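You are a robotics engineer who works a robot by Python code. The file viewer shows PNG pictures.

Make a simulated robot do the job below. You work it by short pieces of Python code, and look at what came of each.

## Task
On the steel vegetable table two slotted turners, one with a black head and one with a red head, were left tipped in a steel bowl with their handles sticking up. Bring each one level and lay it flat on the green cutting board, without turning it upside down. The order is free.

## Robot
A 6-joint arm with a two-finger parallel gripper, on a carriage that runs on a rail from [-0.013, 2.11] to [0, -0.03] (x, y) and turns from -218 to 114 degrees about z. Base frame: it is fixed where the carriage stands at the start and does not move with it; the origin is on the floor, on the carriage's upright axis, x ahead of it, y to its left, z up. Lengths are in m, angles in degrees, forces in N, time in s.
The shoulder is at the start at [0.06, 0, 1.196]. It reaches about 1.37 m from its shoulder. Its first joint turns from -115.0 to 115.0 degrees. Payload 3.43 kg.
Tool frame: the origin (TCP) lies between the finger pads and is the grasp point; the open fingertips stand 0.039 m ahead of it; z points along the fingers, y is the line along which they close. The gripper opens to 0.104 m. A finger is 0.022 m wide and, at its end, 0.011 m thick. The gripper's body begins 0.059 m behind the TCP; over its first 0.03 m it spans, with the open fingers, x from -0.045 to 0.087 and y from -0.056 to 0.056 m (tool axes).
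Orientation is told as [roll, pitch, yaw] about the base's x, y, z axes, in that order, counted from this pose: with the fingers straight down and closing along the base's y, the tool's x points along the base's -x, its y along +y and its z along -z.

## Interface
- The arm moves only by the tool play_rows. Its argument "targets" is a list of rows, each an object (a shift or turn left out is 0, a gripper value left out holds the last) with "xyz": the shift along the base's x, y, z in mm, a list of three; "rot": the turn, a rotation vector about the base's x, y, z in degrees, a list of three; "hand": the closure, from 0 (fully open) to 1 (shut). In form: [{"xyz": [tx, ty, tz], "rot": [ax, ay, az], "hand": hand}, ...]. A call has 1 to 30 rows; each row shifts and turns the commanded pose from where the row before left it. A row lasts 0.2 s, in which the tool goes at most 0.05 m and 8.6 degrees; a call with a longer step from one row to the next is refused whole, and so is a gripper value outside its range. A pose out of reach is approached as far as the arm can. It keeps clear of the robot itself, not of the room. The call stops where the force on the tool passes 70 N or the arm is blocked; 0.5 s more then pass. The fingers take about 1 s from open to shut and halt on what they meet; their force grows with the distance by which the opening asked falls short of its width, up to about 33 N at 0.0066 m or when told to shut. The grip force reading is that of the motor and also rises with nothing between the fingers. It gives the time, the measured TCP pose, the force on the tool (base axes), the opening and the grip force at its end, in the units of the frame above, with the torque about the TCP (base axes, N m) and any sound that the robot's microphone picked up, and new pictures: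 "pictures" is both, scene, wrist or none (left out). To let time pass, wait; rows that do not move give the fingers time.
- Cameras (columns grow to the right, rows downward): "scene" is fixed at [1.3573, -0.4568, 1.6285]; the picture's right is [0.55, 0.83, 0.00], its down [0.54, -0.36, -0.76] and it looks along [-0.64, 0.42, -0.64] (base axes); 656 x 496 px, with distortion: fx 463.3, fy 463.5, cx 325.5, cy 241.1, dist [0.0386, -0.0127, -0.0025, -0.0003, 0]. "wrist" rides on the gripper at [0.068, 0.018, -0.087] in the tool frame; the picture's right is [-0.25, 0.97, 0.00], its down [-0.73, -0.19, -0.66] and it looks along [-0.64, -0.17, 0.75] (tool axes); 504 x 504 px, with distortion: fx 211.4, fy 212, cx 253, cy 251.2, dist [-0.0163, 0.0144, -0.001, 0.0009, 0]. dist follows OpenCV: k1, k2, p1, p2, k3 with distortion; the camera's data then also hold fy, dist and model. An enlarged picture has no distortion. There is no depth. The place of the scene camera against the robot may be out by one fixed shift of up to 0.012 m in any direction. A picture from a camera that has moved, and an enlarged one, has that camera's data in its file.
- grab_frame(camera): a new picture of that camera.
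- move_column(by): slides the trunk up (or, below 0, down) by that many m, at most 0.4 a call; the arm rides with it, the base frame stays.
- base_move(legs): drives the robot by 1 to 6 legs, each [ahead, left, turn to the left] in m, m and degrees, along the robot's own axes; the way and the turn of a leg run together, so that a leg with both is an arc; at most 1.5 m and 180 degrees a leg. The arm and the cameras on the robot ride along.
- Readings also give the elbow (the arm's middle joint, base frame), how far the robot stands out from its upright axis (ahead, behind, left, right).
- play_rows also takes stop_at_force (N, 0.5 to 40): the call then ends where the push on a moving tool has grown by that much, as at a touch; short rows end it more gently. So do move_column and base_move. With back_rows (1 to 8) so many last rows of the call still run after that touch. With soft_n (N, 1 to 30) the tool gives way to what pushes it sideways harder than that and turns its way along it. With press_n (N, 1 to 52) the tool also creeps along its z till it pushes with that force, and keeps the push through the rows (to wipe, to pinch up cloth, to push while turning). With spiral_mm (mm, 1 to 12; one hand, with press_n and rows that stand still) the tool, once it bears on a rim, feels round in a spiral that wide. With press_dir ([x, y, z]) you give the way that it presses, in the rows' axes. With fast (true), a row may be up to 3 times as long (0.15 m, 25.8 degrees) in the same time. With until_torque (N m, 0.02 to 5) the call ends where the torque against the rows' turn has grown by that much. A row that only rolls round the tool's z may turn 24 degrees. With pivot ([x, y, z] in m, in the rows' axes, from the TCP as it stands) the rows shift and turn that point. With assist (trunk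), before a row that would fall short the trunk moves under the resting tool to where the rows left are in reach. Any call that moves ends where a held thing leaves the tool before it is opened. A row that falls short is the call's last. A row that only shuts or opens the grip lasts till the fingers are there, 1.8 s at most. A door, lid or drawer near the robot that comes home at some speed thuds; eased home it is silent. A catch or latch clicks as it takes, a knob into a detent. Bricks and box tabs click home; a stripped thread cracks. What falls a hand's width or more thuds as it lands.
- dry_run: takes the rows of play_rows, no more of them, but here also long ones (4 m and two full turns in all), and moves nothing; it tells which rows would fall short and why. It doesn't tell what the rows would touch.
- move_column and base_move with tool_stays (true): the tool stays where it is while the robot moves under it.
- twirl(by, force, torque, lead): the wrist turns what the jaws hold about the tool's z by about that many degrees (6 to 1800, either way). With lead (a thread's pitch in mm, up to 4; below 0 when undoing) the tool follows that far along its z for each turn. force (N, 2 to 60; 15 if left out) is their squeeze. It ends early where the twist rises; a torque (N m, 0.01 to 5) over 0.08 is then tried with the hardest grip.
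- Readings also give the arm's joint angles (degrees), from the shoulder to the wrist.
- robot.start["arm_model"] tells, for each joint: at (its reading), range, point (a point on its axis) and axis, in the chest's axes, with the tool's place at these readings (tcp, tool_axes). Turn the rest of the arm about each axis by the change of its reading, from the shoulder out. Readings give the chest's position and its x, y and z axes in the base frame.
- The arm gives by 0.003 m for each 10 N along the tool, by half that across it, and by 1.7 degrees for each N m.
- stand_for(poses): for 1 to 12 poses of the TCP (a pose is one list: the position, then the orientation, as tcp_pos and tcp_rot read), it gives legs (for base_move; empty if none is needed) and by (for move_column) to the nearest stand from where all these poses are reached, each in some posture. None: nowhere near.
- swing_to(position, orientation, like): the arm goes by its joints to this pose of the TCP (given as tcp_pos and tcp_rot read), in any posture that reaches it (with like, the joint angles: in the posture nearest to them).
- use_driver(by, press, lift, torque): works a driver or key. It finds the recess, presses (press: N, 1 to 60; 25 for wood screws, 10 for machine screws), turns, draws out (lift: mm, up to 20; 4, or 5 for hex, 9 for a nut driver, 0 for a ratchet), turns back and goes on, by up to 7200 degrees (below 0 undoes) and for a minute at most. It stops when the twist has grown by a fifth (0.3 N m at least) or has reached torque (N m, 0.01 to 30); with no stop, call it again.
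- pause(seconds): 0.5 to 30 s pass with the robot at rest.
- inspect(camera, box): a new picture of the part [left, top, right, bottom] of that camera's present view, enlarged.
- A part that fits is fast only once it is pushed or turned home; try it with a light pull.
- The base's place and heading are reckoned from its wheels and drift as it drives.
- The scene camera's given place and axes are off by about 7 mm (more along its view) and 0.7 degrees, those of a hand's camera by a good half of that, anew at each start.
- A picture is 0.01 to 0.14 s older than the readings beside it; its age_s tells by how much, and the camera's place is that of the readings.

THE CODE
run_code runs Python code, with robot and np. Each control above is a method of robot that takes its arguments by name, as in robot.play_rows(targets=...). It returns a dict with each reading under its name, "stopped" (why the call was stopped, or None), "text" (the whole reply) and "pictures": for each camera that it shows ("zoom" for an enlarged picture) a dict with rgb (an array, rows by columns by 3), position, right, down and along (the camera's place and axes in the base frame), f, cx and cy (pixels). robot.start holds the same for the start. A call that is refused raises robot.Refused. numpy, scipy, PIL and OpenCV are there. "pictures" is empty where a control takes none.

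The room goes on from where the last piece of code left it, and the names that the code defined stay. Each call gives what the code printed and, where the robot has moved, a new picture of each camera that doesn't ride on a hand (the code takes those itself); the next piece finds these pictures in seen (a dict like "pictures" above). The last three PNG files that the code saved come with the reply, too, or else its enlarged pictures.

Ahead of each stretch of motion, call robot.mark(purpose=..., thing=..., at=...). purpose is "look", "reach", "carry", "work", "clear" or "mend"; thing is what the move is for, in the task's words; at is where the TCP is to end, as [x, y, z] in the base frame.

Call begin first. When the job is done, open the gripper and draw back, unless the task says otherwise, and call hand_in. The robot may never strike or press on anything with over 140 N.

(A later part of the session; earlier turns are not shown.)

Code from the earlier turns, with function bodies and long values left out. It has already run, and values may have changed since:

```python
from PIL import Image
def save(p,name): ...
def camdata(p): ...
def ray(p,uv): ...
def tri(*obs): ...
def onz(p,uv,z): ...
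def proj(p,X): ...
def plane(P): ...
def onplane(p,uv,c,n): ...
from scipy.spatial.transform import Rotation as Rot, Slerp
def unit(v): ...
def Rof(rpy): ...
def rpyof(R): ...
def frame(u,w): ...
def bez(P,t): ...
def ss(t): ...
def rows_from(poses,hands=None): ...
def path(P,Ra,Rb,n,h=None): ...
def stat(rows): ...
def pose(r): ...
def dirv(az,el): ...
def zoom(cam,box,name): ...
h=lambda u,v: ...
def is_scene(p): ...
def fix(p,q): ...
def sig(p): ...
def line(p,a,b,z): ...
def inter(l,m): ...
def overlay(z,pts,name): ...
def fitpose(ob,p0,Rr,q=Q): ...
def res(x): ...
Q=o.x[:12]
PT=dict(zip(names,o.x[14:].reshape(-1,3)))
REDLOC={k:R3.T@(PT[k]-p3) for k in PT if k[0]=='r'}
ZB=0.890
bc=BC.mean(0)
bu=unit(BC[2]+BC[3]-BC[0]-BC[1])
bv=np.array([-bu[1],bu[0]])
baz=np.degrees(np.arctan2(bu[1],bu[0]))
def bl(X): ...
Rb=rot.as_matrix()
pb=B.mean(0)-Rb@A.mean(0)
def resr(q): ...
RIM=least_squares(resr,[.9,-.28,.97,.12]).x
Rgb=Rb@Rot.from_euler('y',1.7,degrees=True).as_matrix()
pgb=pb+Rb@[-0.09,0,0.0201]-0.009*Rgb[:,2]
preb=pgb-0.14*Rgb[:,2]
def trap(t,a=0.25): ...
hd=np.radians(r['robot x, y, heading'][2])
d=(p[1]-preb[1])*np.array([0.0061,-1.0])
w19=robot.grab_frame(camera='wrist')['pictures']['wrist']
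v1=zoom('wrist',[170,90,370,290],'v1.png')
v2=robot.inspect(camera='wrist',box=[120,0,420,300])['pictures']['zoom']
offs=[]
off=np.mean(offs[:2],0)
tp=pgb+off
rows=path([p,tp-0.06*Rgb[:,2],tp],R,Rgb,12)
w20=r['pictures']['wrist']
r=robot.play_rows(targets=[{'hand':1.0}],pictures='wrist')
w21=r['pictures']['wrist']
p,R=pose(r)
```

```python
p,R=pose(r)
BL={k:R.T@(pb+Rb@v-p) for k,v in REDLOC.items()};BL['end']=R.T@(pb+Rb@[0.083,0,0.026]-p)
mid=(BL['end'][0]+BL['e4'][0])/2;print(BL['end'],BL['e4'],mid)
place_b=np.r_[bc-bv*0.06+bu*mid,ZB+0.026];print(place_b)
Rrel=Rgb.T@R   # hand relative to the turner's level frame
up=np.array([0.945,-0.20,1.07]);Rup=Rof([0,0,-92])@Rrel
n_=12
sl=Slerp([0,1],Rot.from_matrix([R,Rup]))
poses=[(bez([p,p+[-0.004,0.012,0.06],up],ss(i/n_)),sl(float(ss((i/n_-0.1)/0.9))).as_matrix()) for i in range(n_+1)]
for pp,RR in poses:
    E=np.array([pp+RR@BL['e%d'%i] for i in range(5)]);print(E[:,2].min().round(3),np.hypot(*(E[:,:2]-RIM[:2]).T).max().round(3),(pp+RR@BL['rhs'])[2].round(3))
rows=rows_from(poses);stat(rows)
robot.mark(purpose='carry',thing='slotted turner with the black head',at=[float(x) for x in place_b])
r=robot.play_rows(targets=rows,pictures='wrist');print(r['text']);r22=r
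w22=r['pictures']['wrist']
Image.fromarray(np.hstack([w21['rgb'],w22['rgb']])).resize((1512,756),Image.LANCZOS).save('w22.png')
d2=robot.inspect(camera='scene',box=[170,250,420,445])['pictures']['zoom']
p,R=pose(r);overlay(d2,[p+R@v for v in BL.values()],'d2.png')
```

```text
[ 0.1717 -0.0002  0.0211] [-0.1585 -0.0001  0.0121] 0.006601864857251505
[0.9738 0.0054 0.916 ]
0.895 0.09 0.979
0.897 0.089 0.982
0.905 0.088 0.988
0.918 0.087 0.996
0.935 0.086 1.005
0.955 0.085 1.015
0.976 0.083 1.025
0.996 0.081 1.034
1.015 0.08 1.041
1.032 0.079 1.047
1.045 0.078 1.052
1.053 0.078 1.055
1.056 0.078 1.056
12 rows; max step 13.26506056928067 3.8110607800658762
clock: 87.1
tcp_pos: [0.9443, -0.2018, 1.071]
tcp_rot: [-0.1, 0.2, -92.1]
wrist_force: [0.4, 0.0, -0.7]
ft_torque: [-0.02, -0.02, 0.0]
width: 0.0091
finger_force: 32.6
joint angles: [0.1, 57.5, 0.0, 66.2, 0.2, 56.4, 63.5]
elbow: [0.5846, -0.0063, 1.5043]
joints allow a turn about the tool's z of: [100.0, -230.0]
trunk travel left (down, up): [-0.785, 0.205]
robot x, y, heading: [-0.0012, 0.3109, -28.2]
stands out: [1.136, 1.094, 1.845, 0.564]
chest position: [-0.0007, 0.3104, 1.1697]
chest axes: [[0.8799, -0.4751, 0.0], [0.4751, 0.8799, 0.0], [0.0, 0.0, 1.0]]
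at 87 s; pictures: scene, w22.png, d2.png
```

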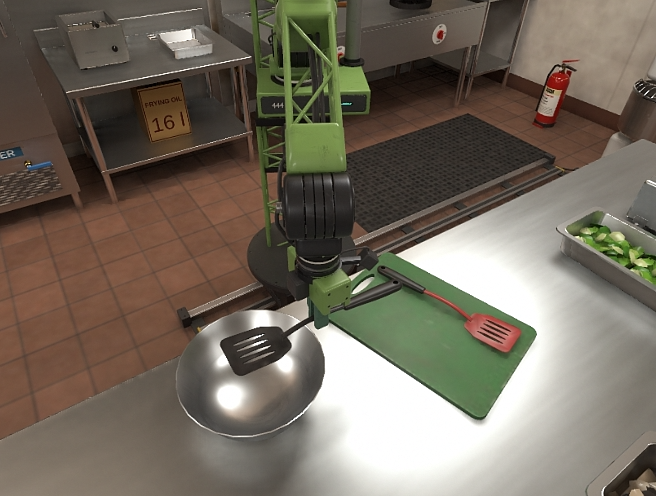

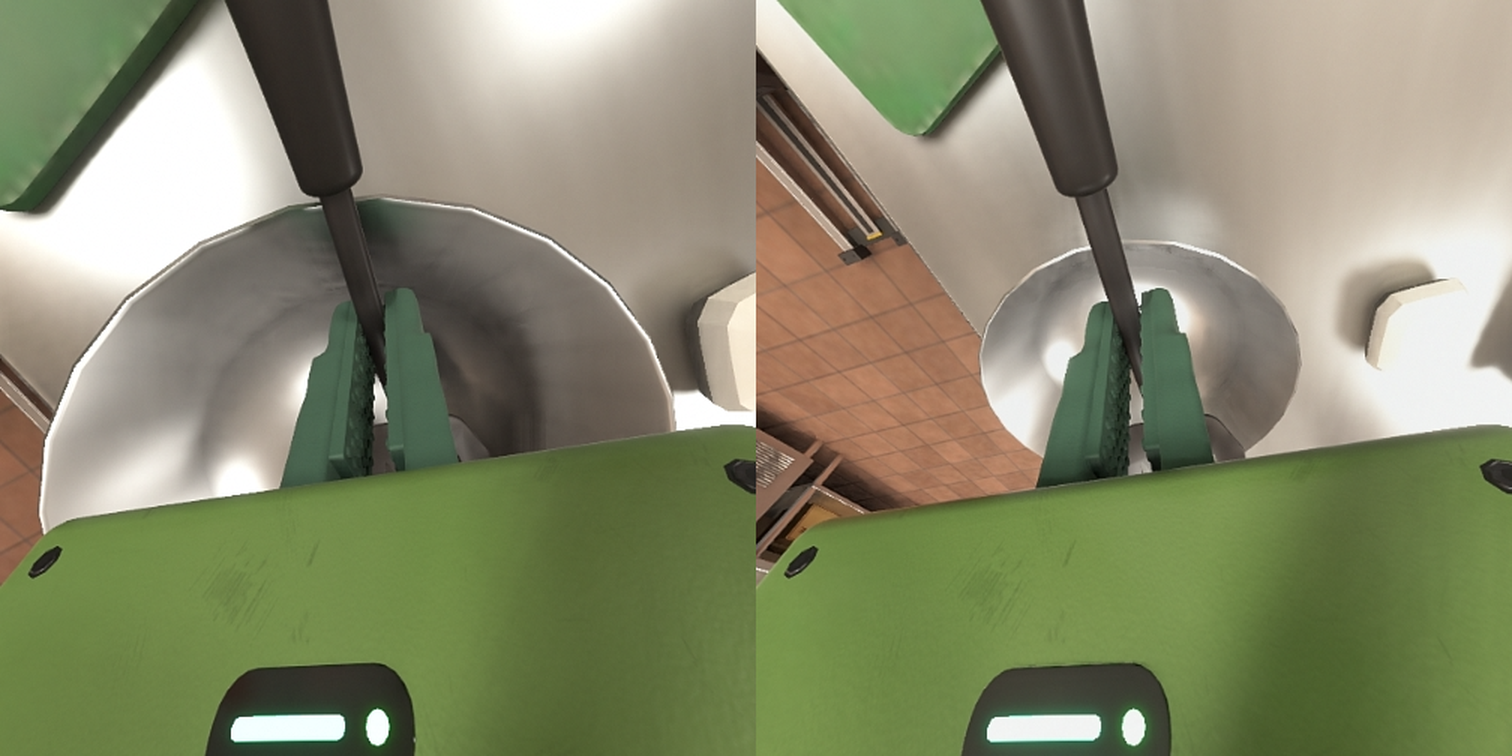

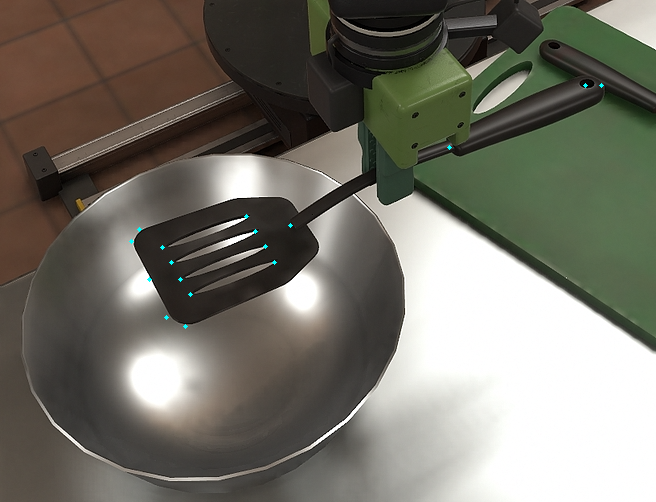

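```python
p,R=pose(r)
Rpb=Rof([0,0,baz])@Rrel;hov=place_b+[0,0,0.02]
n_=22
sl=Slerp([0,1],Rot.from_matrix([R,Rpb]))
poses=[(bez([p,np.r_[p[:2]+0.6*(hov-p)[:2],p[2]],np.r_[hov[:2],p[2]-0.03],hov],ss(i/n_)),sl(trap(i/n_/0.9)).as_matrix()) for i in range(n_+1)]
T=np.array([[x,y,0.026] for x in np.linspace(-.16,.172,30) for y in((-.04,0,.04) if x<-.05 else (-.013,.013))])
H=np.array([[RIM[0]+RIM[3]*np.cos(a),RIM[1]+RIM[3]*np.sin(a),RIM[2]] for a in np.linspace(0,6.28,60)])
cl=min(np.linalg.norm((pp+T@RR.T)[:,None]-H[None],axis=2).min() for pp,RR in poses);print('clearance',cl)
rows=rows_from(poses);stat(rows);dr=robot.dry_run(targets=rows)['text'];print(dr)
assert cl>0.04 and 'every row' in dr
r=robot.play_rows(targets=rows,pictures='wrist');print(r['text']);r23=r
w23=r['pictures']['wrist']
Image.fromarray(np.hstack([w22['rgb'],w23['rgb']])).resize((1512,756),Image.LANCZOS).save('w23.png')
e2=robot.inspect(camera='scene',box=[300,235,550,430])['pictures']['zoom']
p,R=pose(r);overlay(e2,[p+R@v for v in BL.values()],'e2.png')
print({k:bl(p+R@BL[k]) for k in('end','e4','e1','e3')},bl(PT['h1']),bl(PT['h2']))
```

```text
clearance 0.06284091318335694
22 rows; max step 18.70360374500632 7.320700874126801
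every row is in reach
clock: 92.0
tcp_pos: [0.9743, 0.0053, 0.9359]
tcp_rot: [-0.1, 0.0, 16.9]
wrist_force: [-0.4, -0.5, -0.8]
ft_torque: [0.02, -0.05, 0.02]
width: 0.0091
finger_force: 33.0
joint angles: [-11.7, 60.9, 0.0, 77.8, -0.2, 41.3, -33.5]
elbow: [0.6517, 0.1021, 1.467]
joints allow a turn about the tool's z of: [200.0, -140.0]
trunk travel left (down, up): [-0.785, 0.205]
robot x, y, heading: [-0.0012, 0.3109, -28.2]
stands out: [1.071, 1.094, 1.845, 0.564]
chest position: [-0.0008, 0.3103, 1.1697]
chest axes: [[0.8799, -0.4751, 0.0001], [0.4751, 0.8799, 0.0], [-0.0001, 0.0, 1.0]]
{'end': array([-0.1646, -0.0607]), 'e4': array([ 0.1656, -0.0603]), 'e1': array([ 0.1575, -0.0976]), 'e3': array([ 0.1595, -0.0214])} [-0.1633 -0.0404] [-0.1643  0.0425]
at 92 s; pictures: scene, w23.png, e2.png
```

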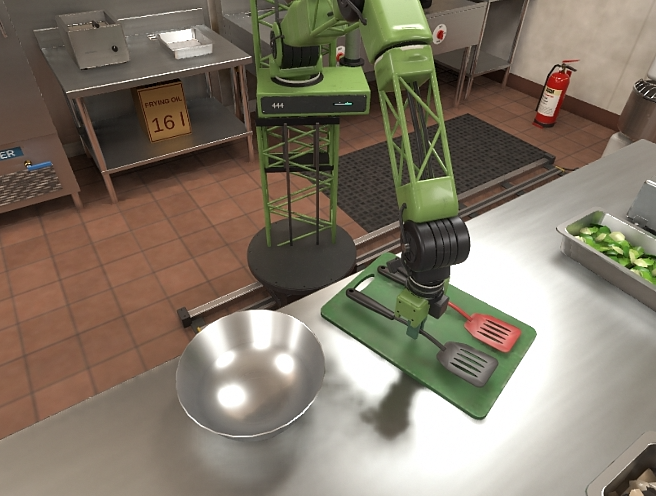

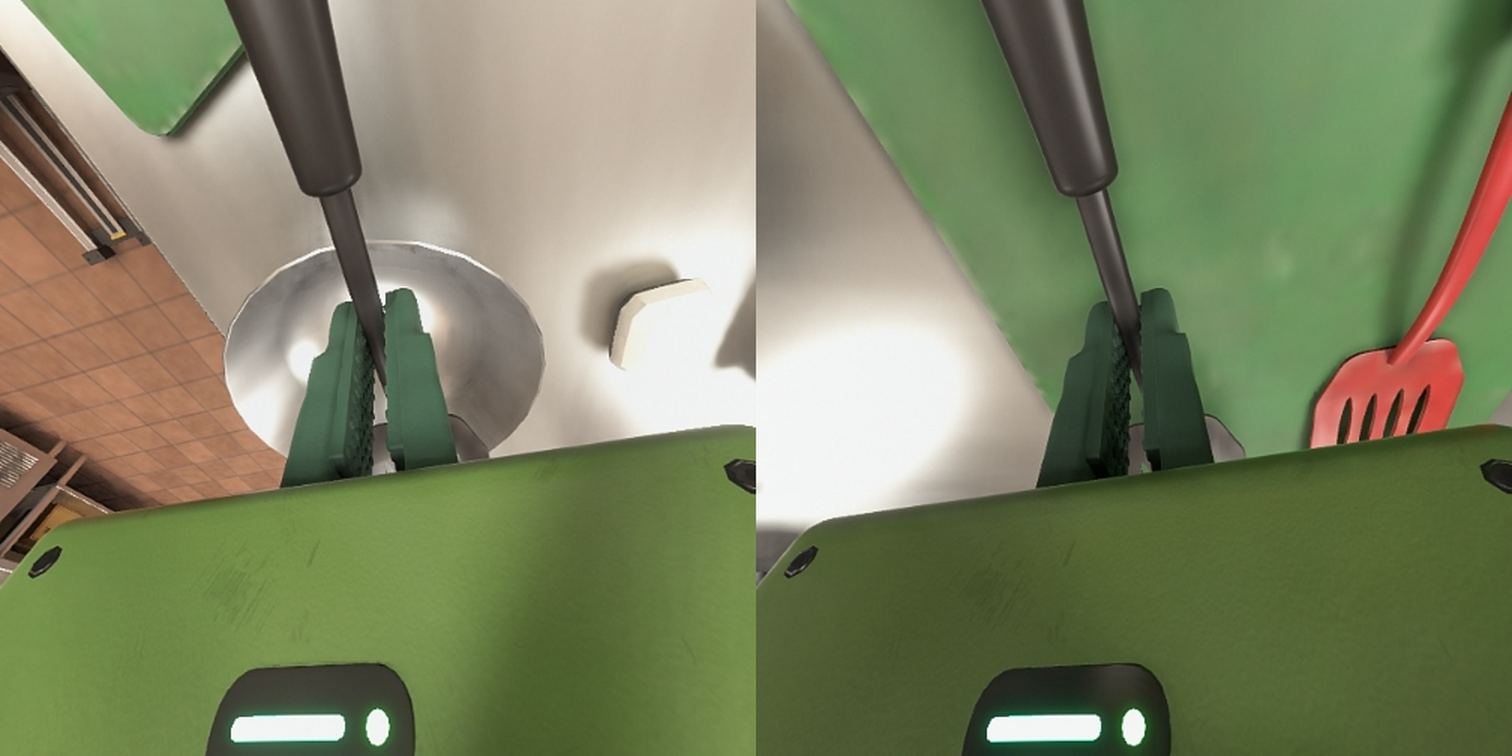

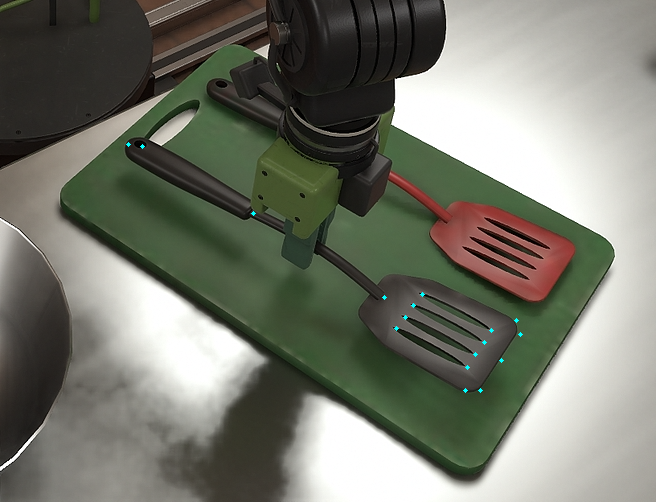

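```python
p,R=pose(r)
tgt=np.r_[p[:2],place_b[2]-0.005]
rows=path([p,tgt],R,R,10);stat(rows)
r=robot.play_rows(targets=rows,stop_at_force=2.5,pictures='wrist');print(r['text']);r24=r
w24=r['pictures']['wrist']
Image.fromarray(np.hstack([w23['rgb'],w24['rgb']])).resize((1512,756),Image.LANCZOS).save('w24.png')
e3=zoom('scene',[325,270,525,420],'e3.png')
```

```text
10 rows; max step 3.685199999999944 0.0
clock: 94.4
tcp_pos: [0.9748, 0.0053, 0.9138]
tcp_rot: [-0.1, 0.4, 16.9]
wrist_force: [0.5, 0.5, -0.7]
ft_torque: [0.04, -0.04, 0.0]
width: 0.0091
finger_force: 32.9
joint angles: [-11.9, 62.2, 0.0, 77.6, -0.5, 40.4, -32.9]
elbow: [0.6586, 0.0992, 1.4487]
joints allow a turn about the tool's z of: [200.0, -140.0]
trunk travel left (down, up): [-0.785, 0.205]
robot x, y, heading: [-0.0012, 0.3109, -28.2]
stands out: [1.071, 1.094, 1.845, 0.564]
chest position: [-0.0007, 0.3103, 1.1696]
chest axes: [[0.8799, -0.4751, 0.0], [0.4751, 0.8799, 0.0], [0.0, 0.0, 1.0]]
stopped in row 9: the force on the tool changed by as much as was asked; the commanded pose now lies on the row's line, as far along as the tool got
at 94 s; pictures: scene, w24.png, e3.png
```

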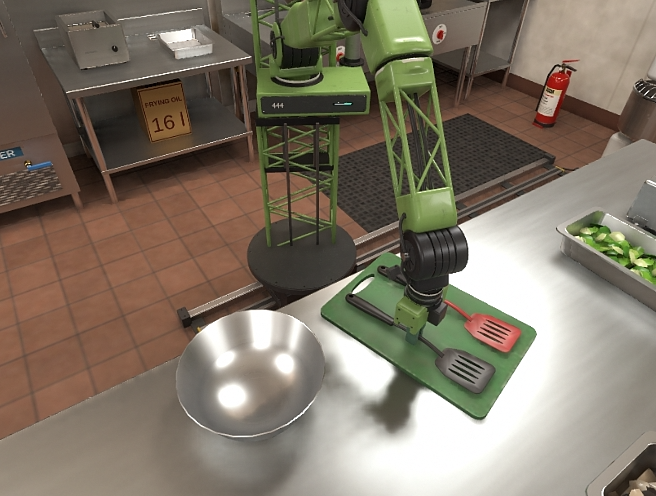

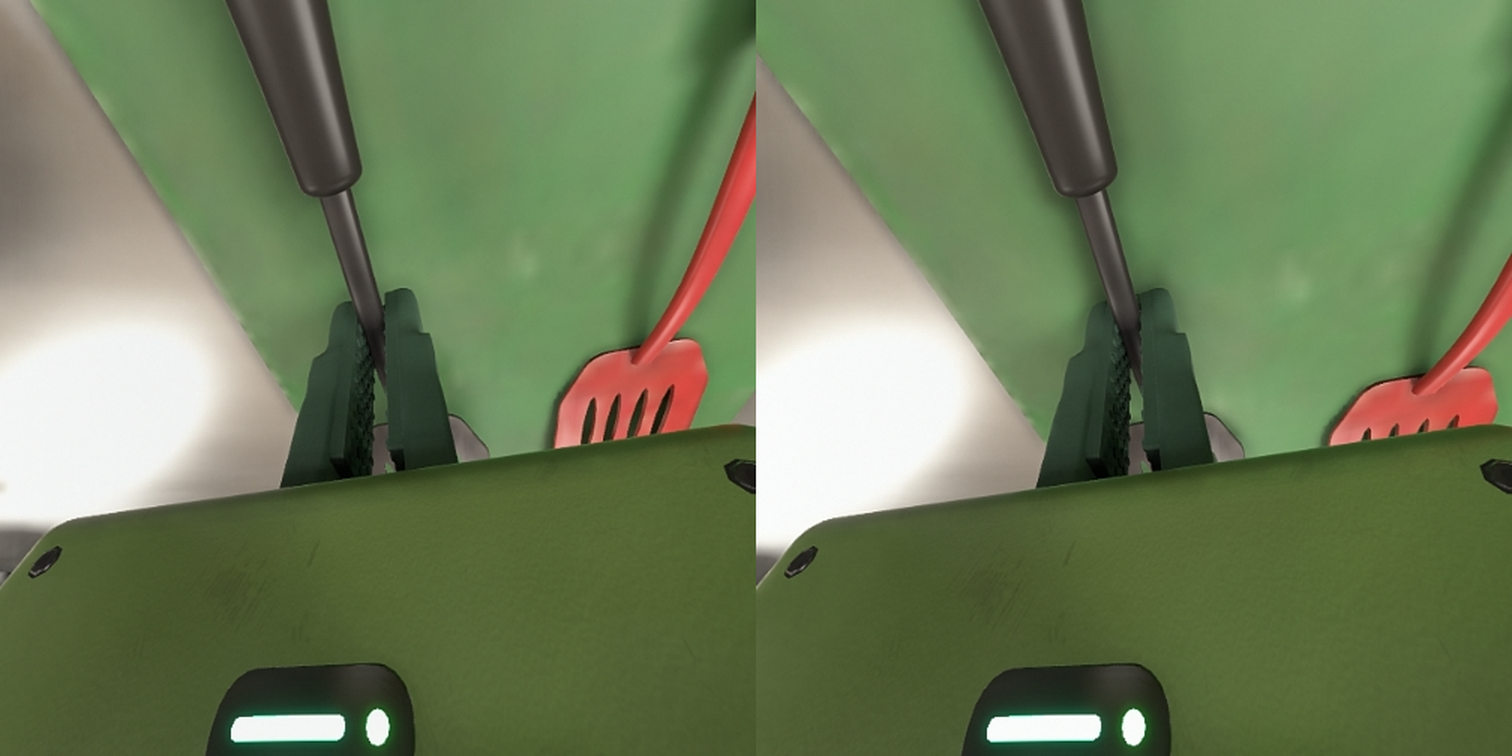

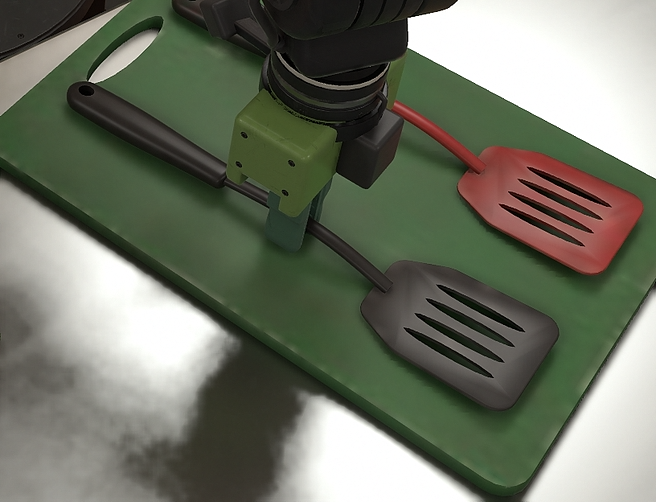

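```python
p,R=pose(r)
tp=np.array([0.84,-0.01,1.16])
robot.mark(purpose='clear',thing='slotted turner with the black head',at=[float(x) for x in tp])
rows=[{'hand':0.85}]+path([p,p+[0,0,0.16],tp],R,R,13,h=(0.85,0.0));stat(rows[1:])
r=robot.play_rows(targets=rows,pictures='wrist');print(r['text'])
w25=r['pictures']['wrist']
Image.fromarray(w25['rgb']).resize((1008,1008),Image.LANCZOS).save('w25.png')
e4=zoom('scene',[300,235,550,430],'e4.png')
e5=zoom('scene',[165,255,405,445],'e5.png')
```

```text
13 rows; max step 32.3711251861847 0.0
clock: 97.9
tcp_pos: [0.8392, -0.0082, 1.1611]
tcp_rot: [0.1, 0.2, 16.8]
wrist_force: [-0.2, -0.1, 0.8]
ft_torque: [-0.01, 0.0, -0.02]
width: 0.1029
finger_force: 0.0
joint angles: [-8.2, 40.2, 0.0, 94.6, 0.1, 45.4, -37.0]
elbow: [0.5023, 0.1145, 1.6656]
joints allow a turn about the tool's z of: [210.0, -130.0]
trunk travel left (down, up): [-0.785, 0.205]
robot x, y, heading: [-0.0013, 0.3109, -28.2]
stands out: [0.956, 1.094, 1.845, 0.564]
chest position: [-0.0008, 0.3104, 1.1697]
chest axes: [[0.8799, -0.4751, 0.0], [0.4751, 0.8799, 0.0], [0.0, 0.0, 1.0]]
at 98 s; pictures: scene, w25.png, e4.png, e5.png
```

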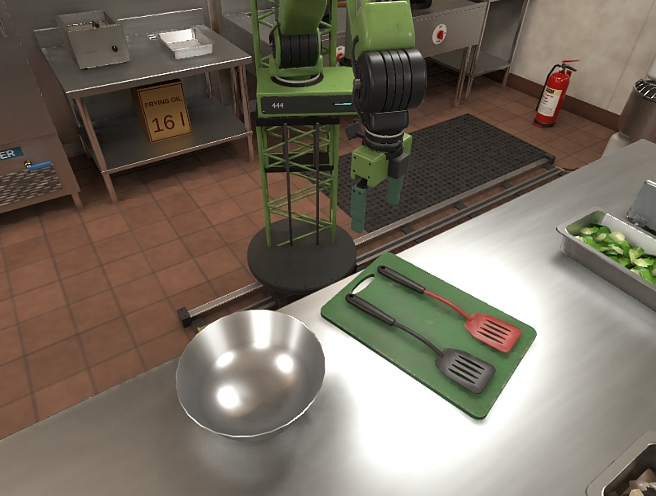

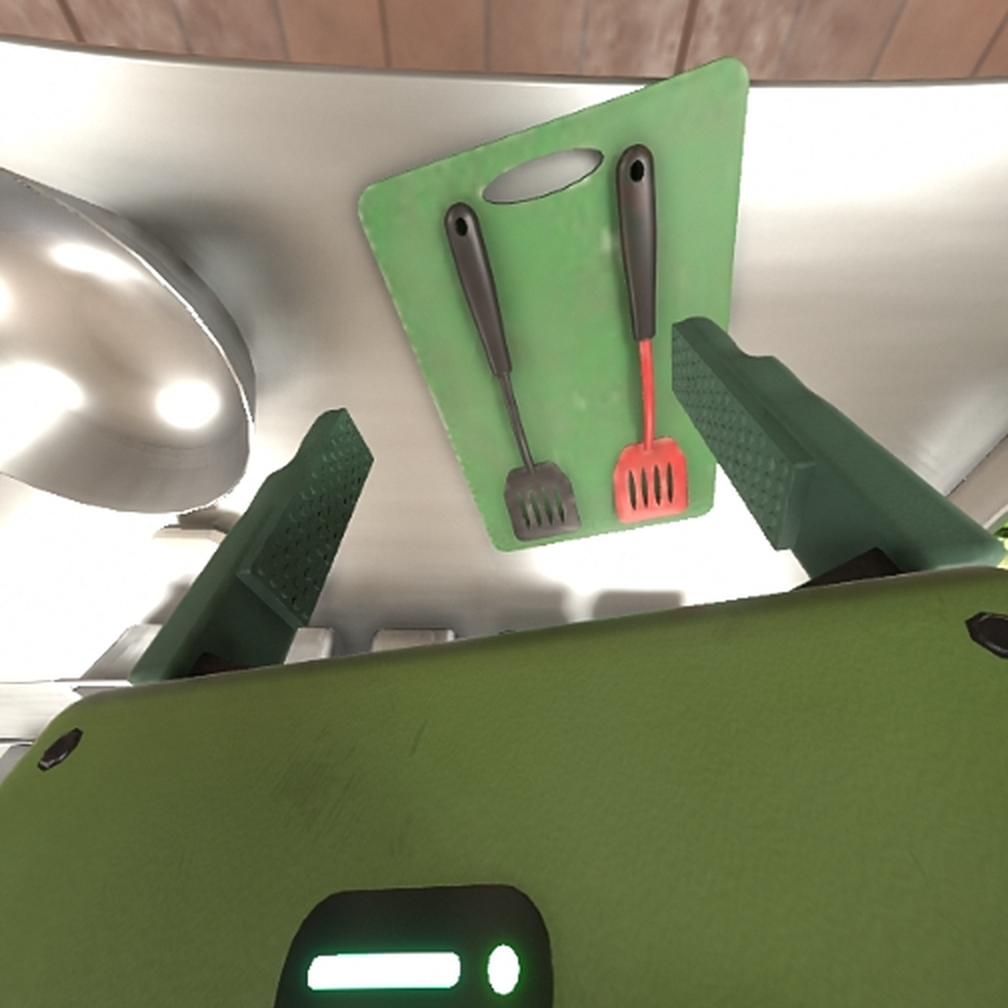

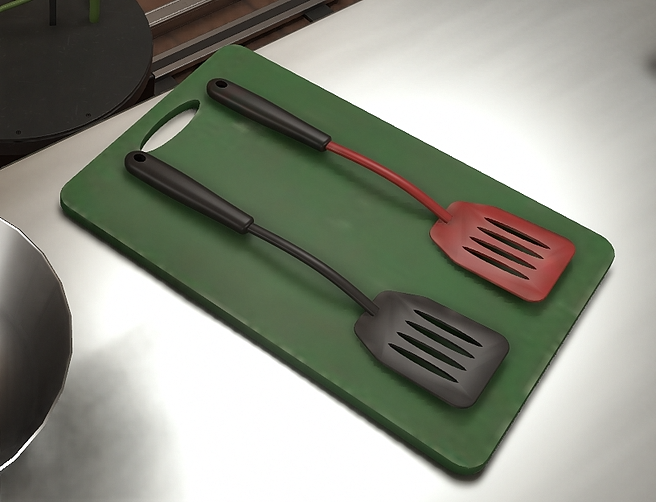

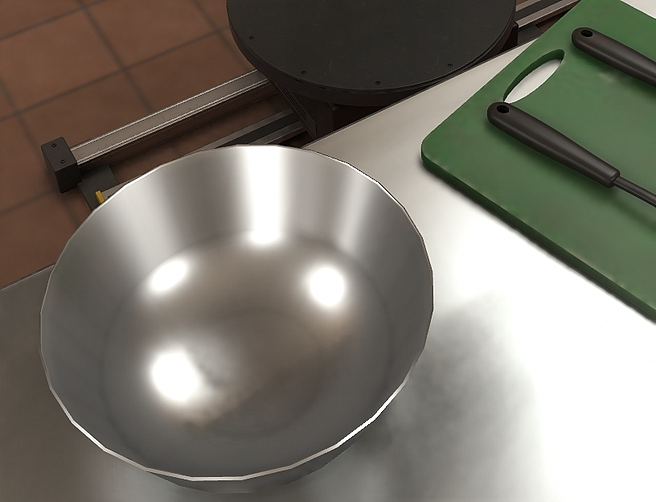

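Request:
hand_in()

```text
Handed in.
```

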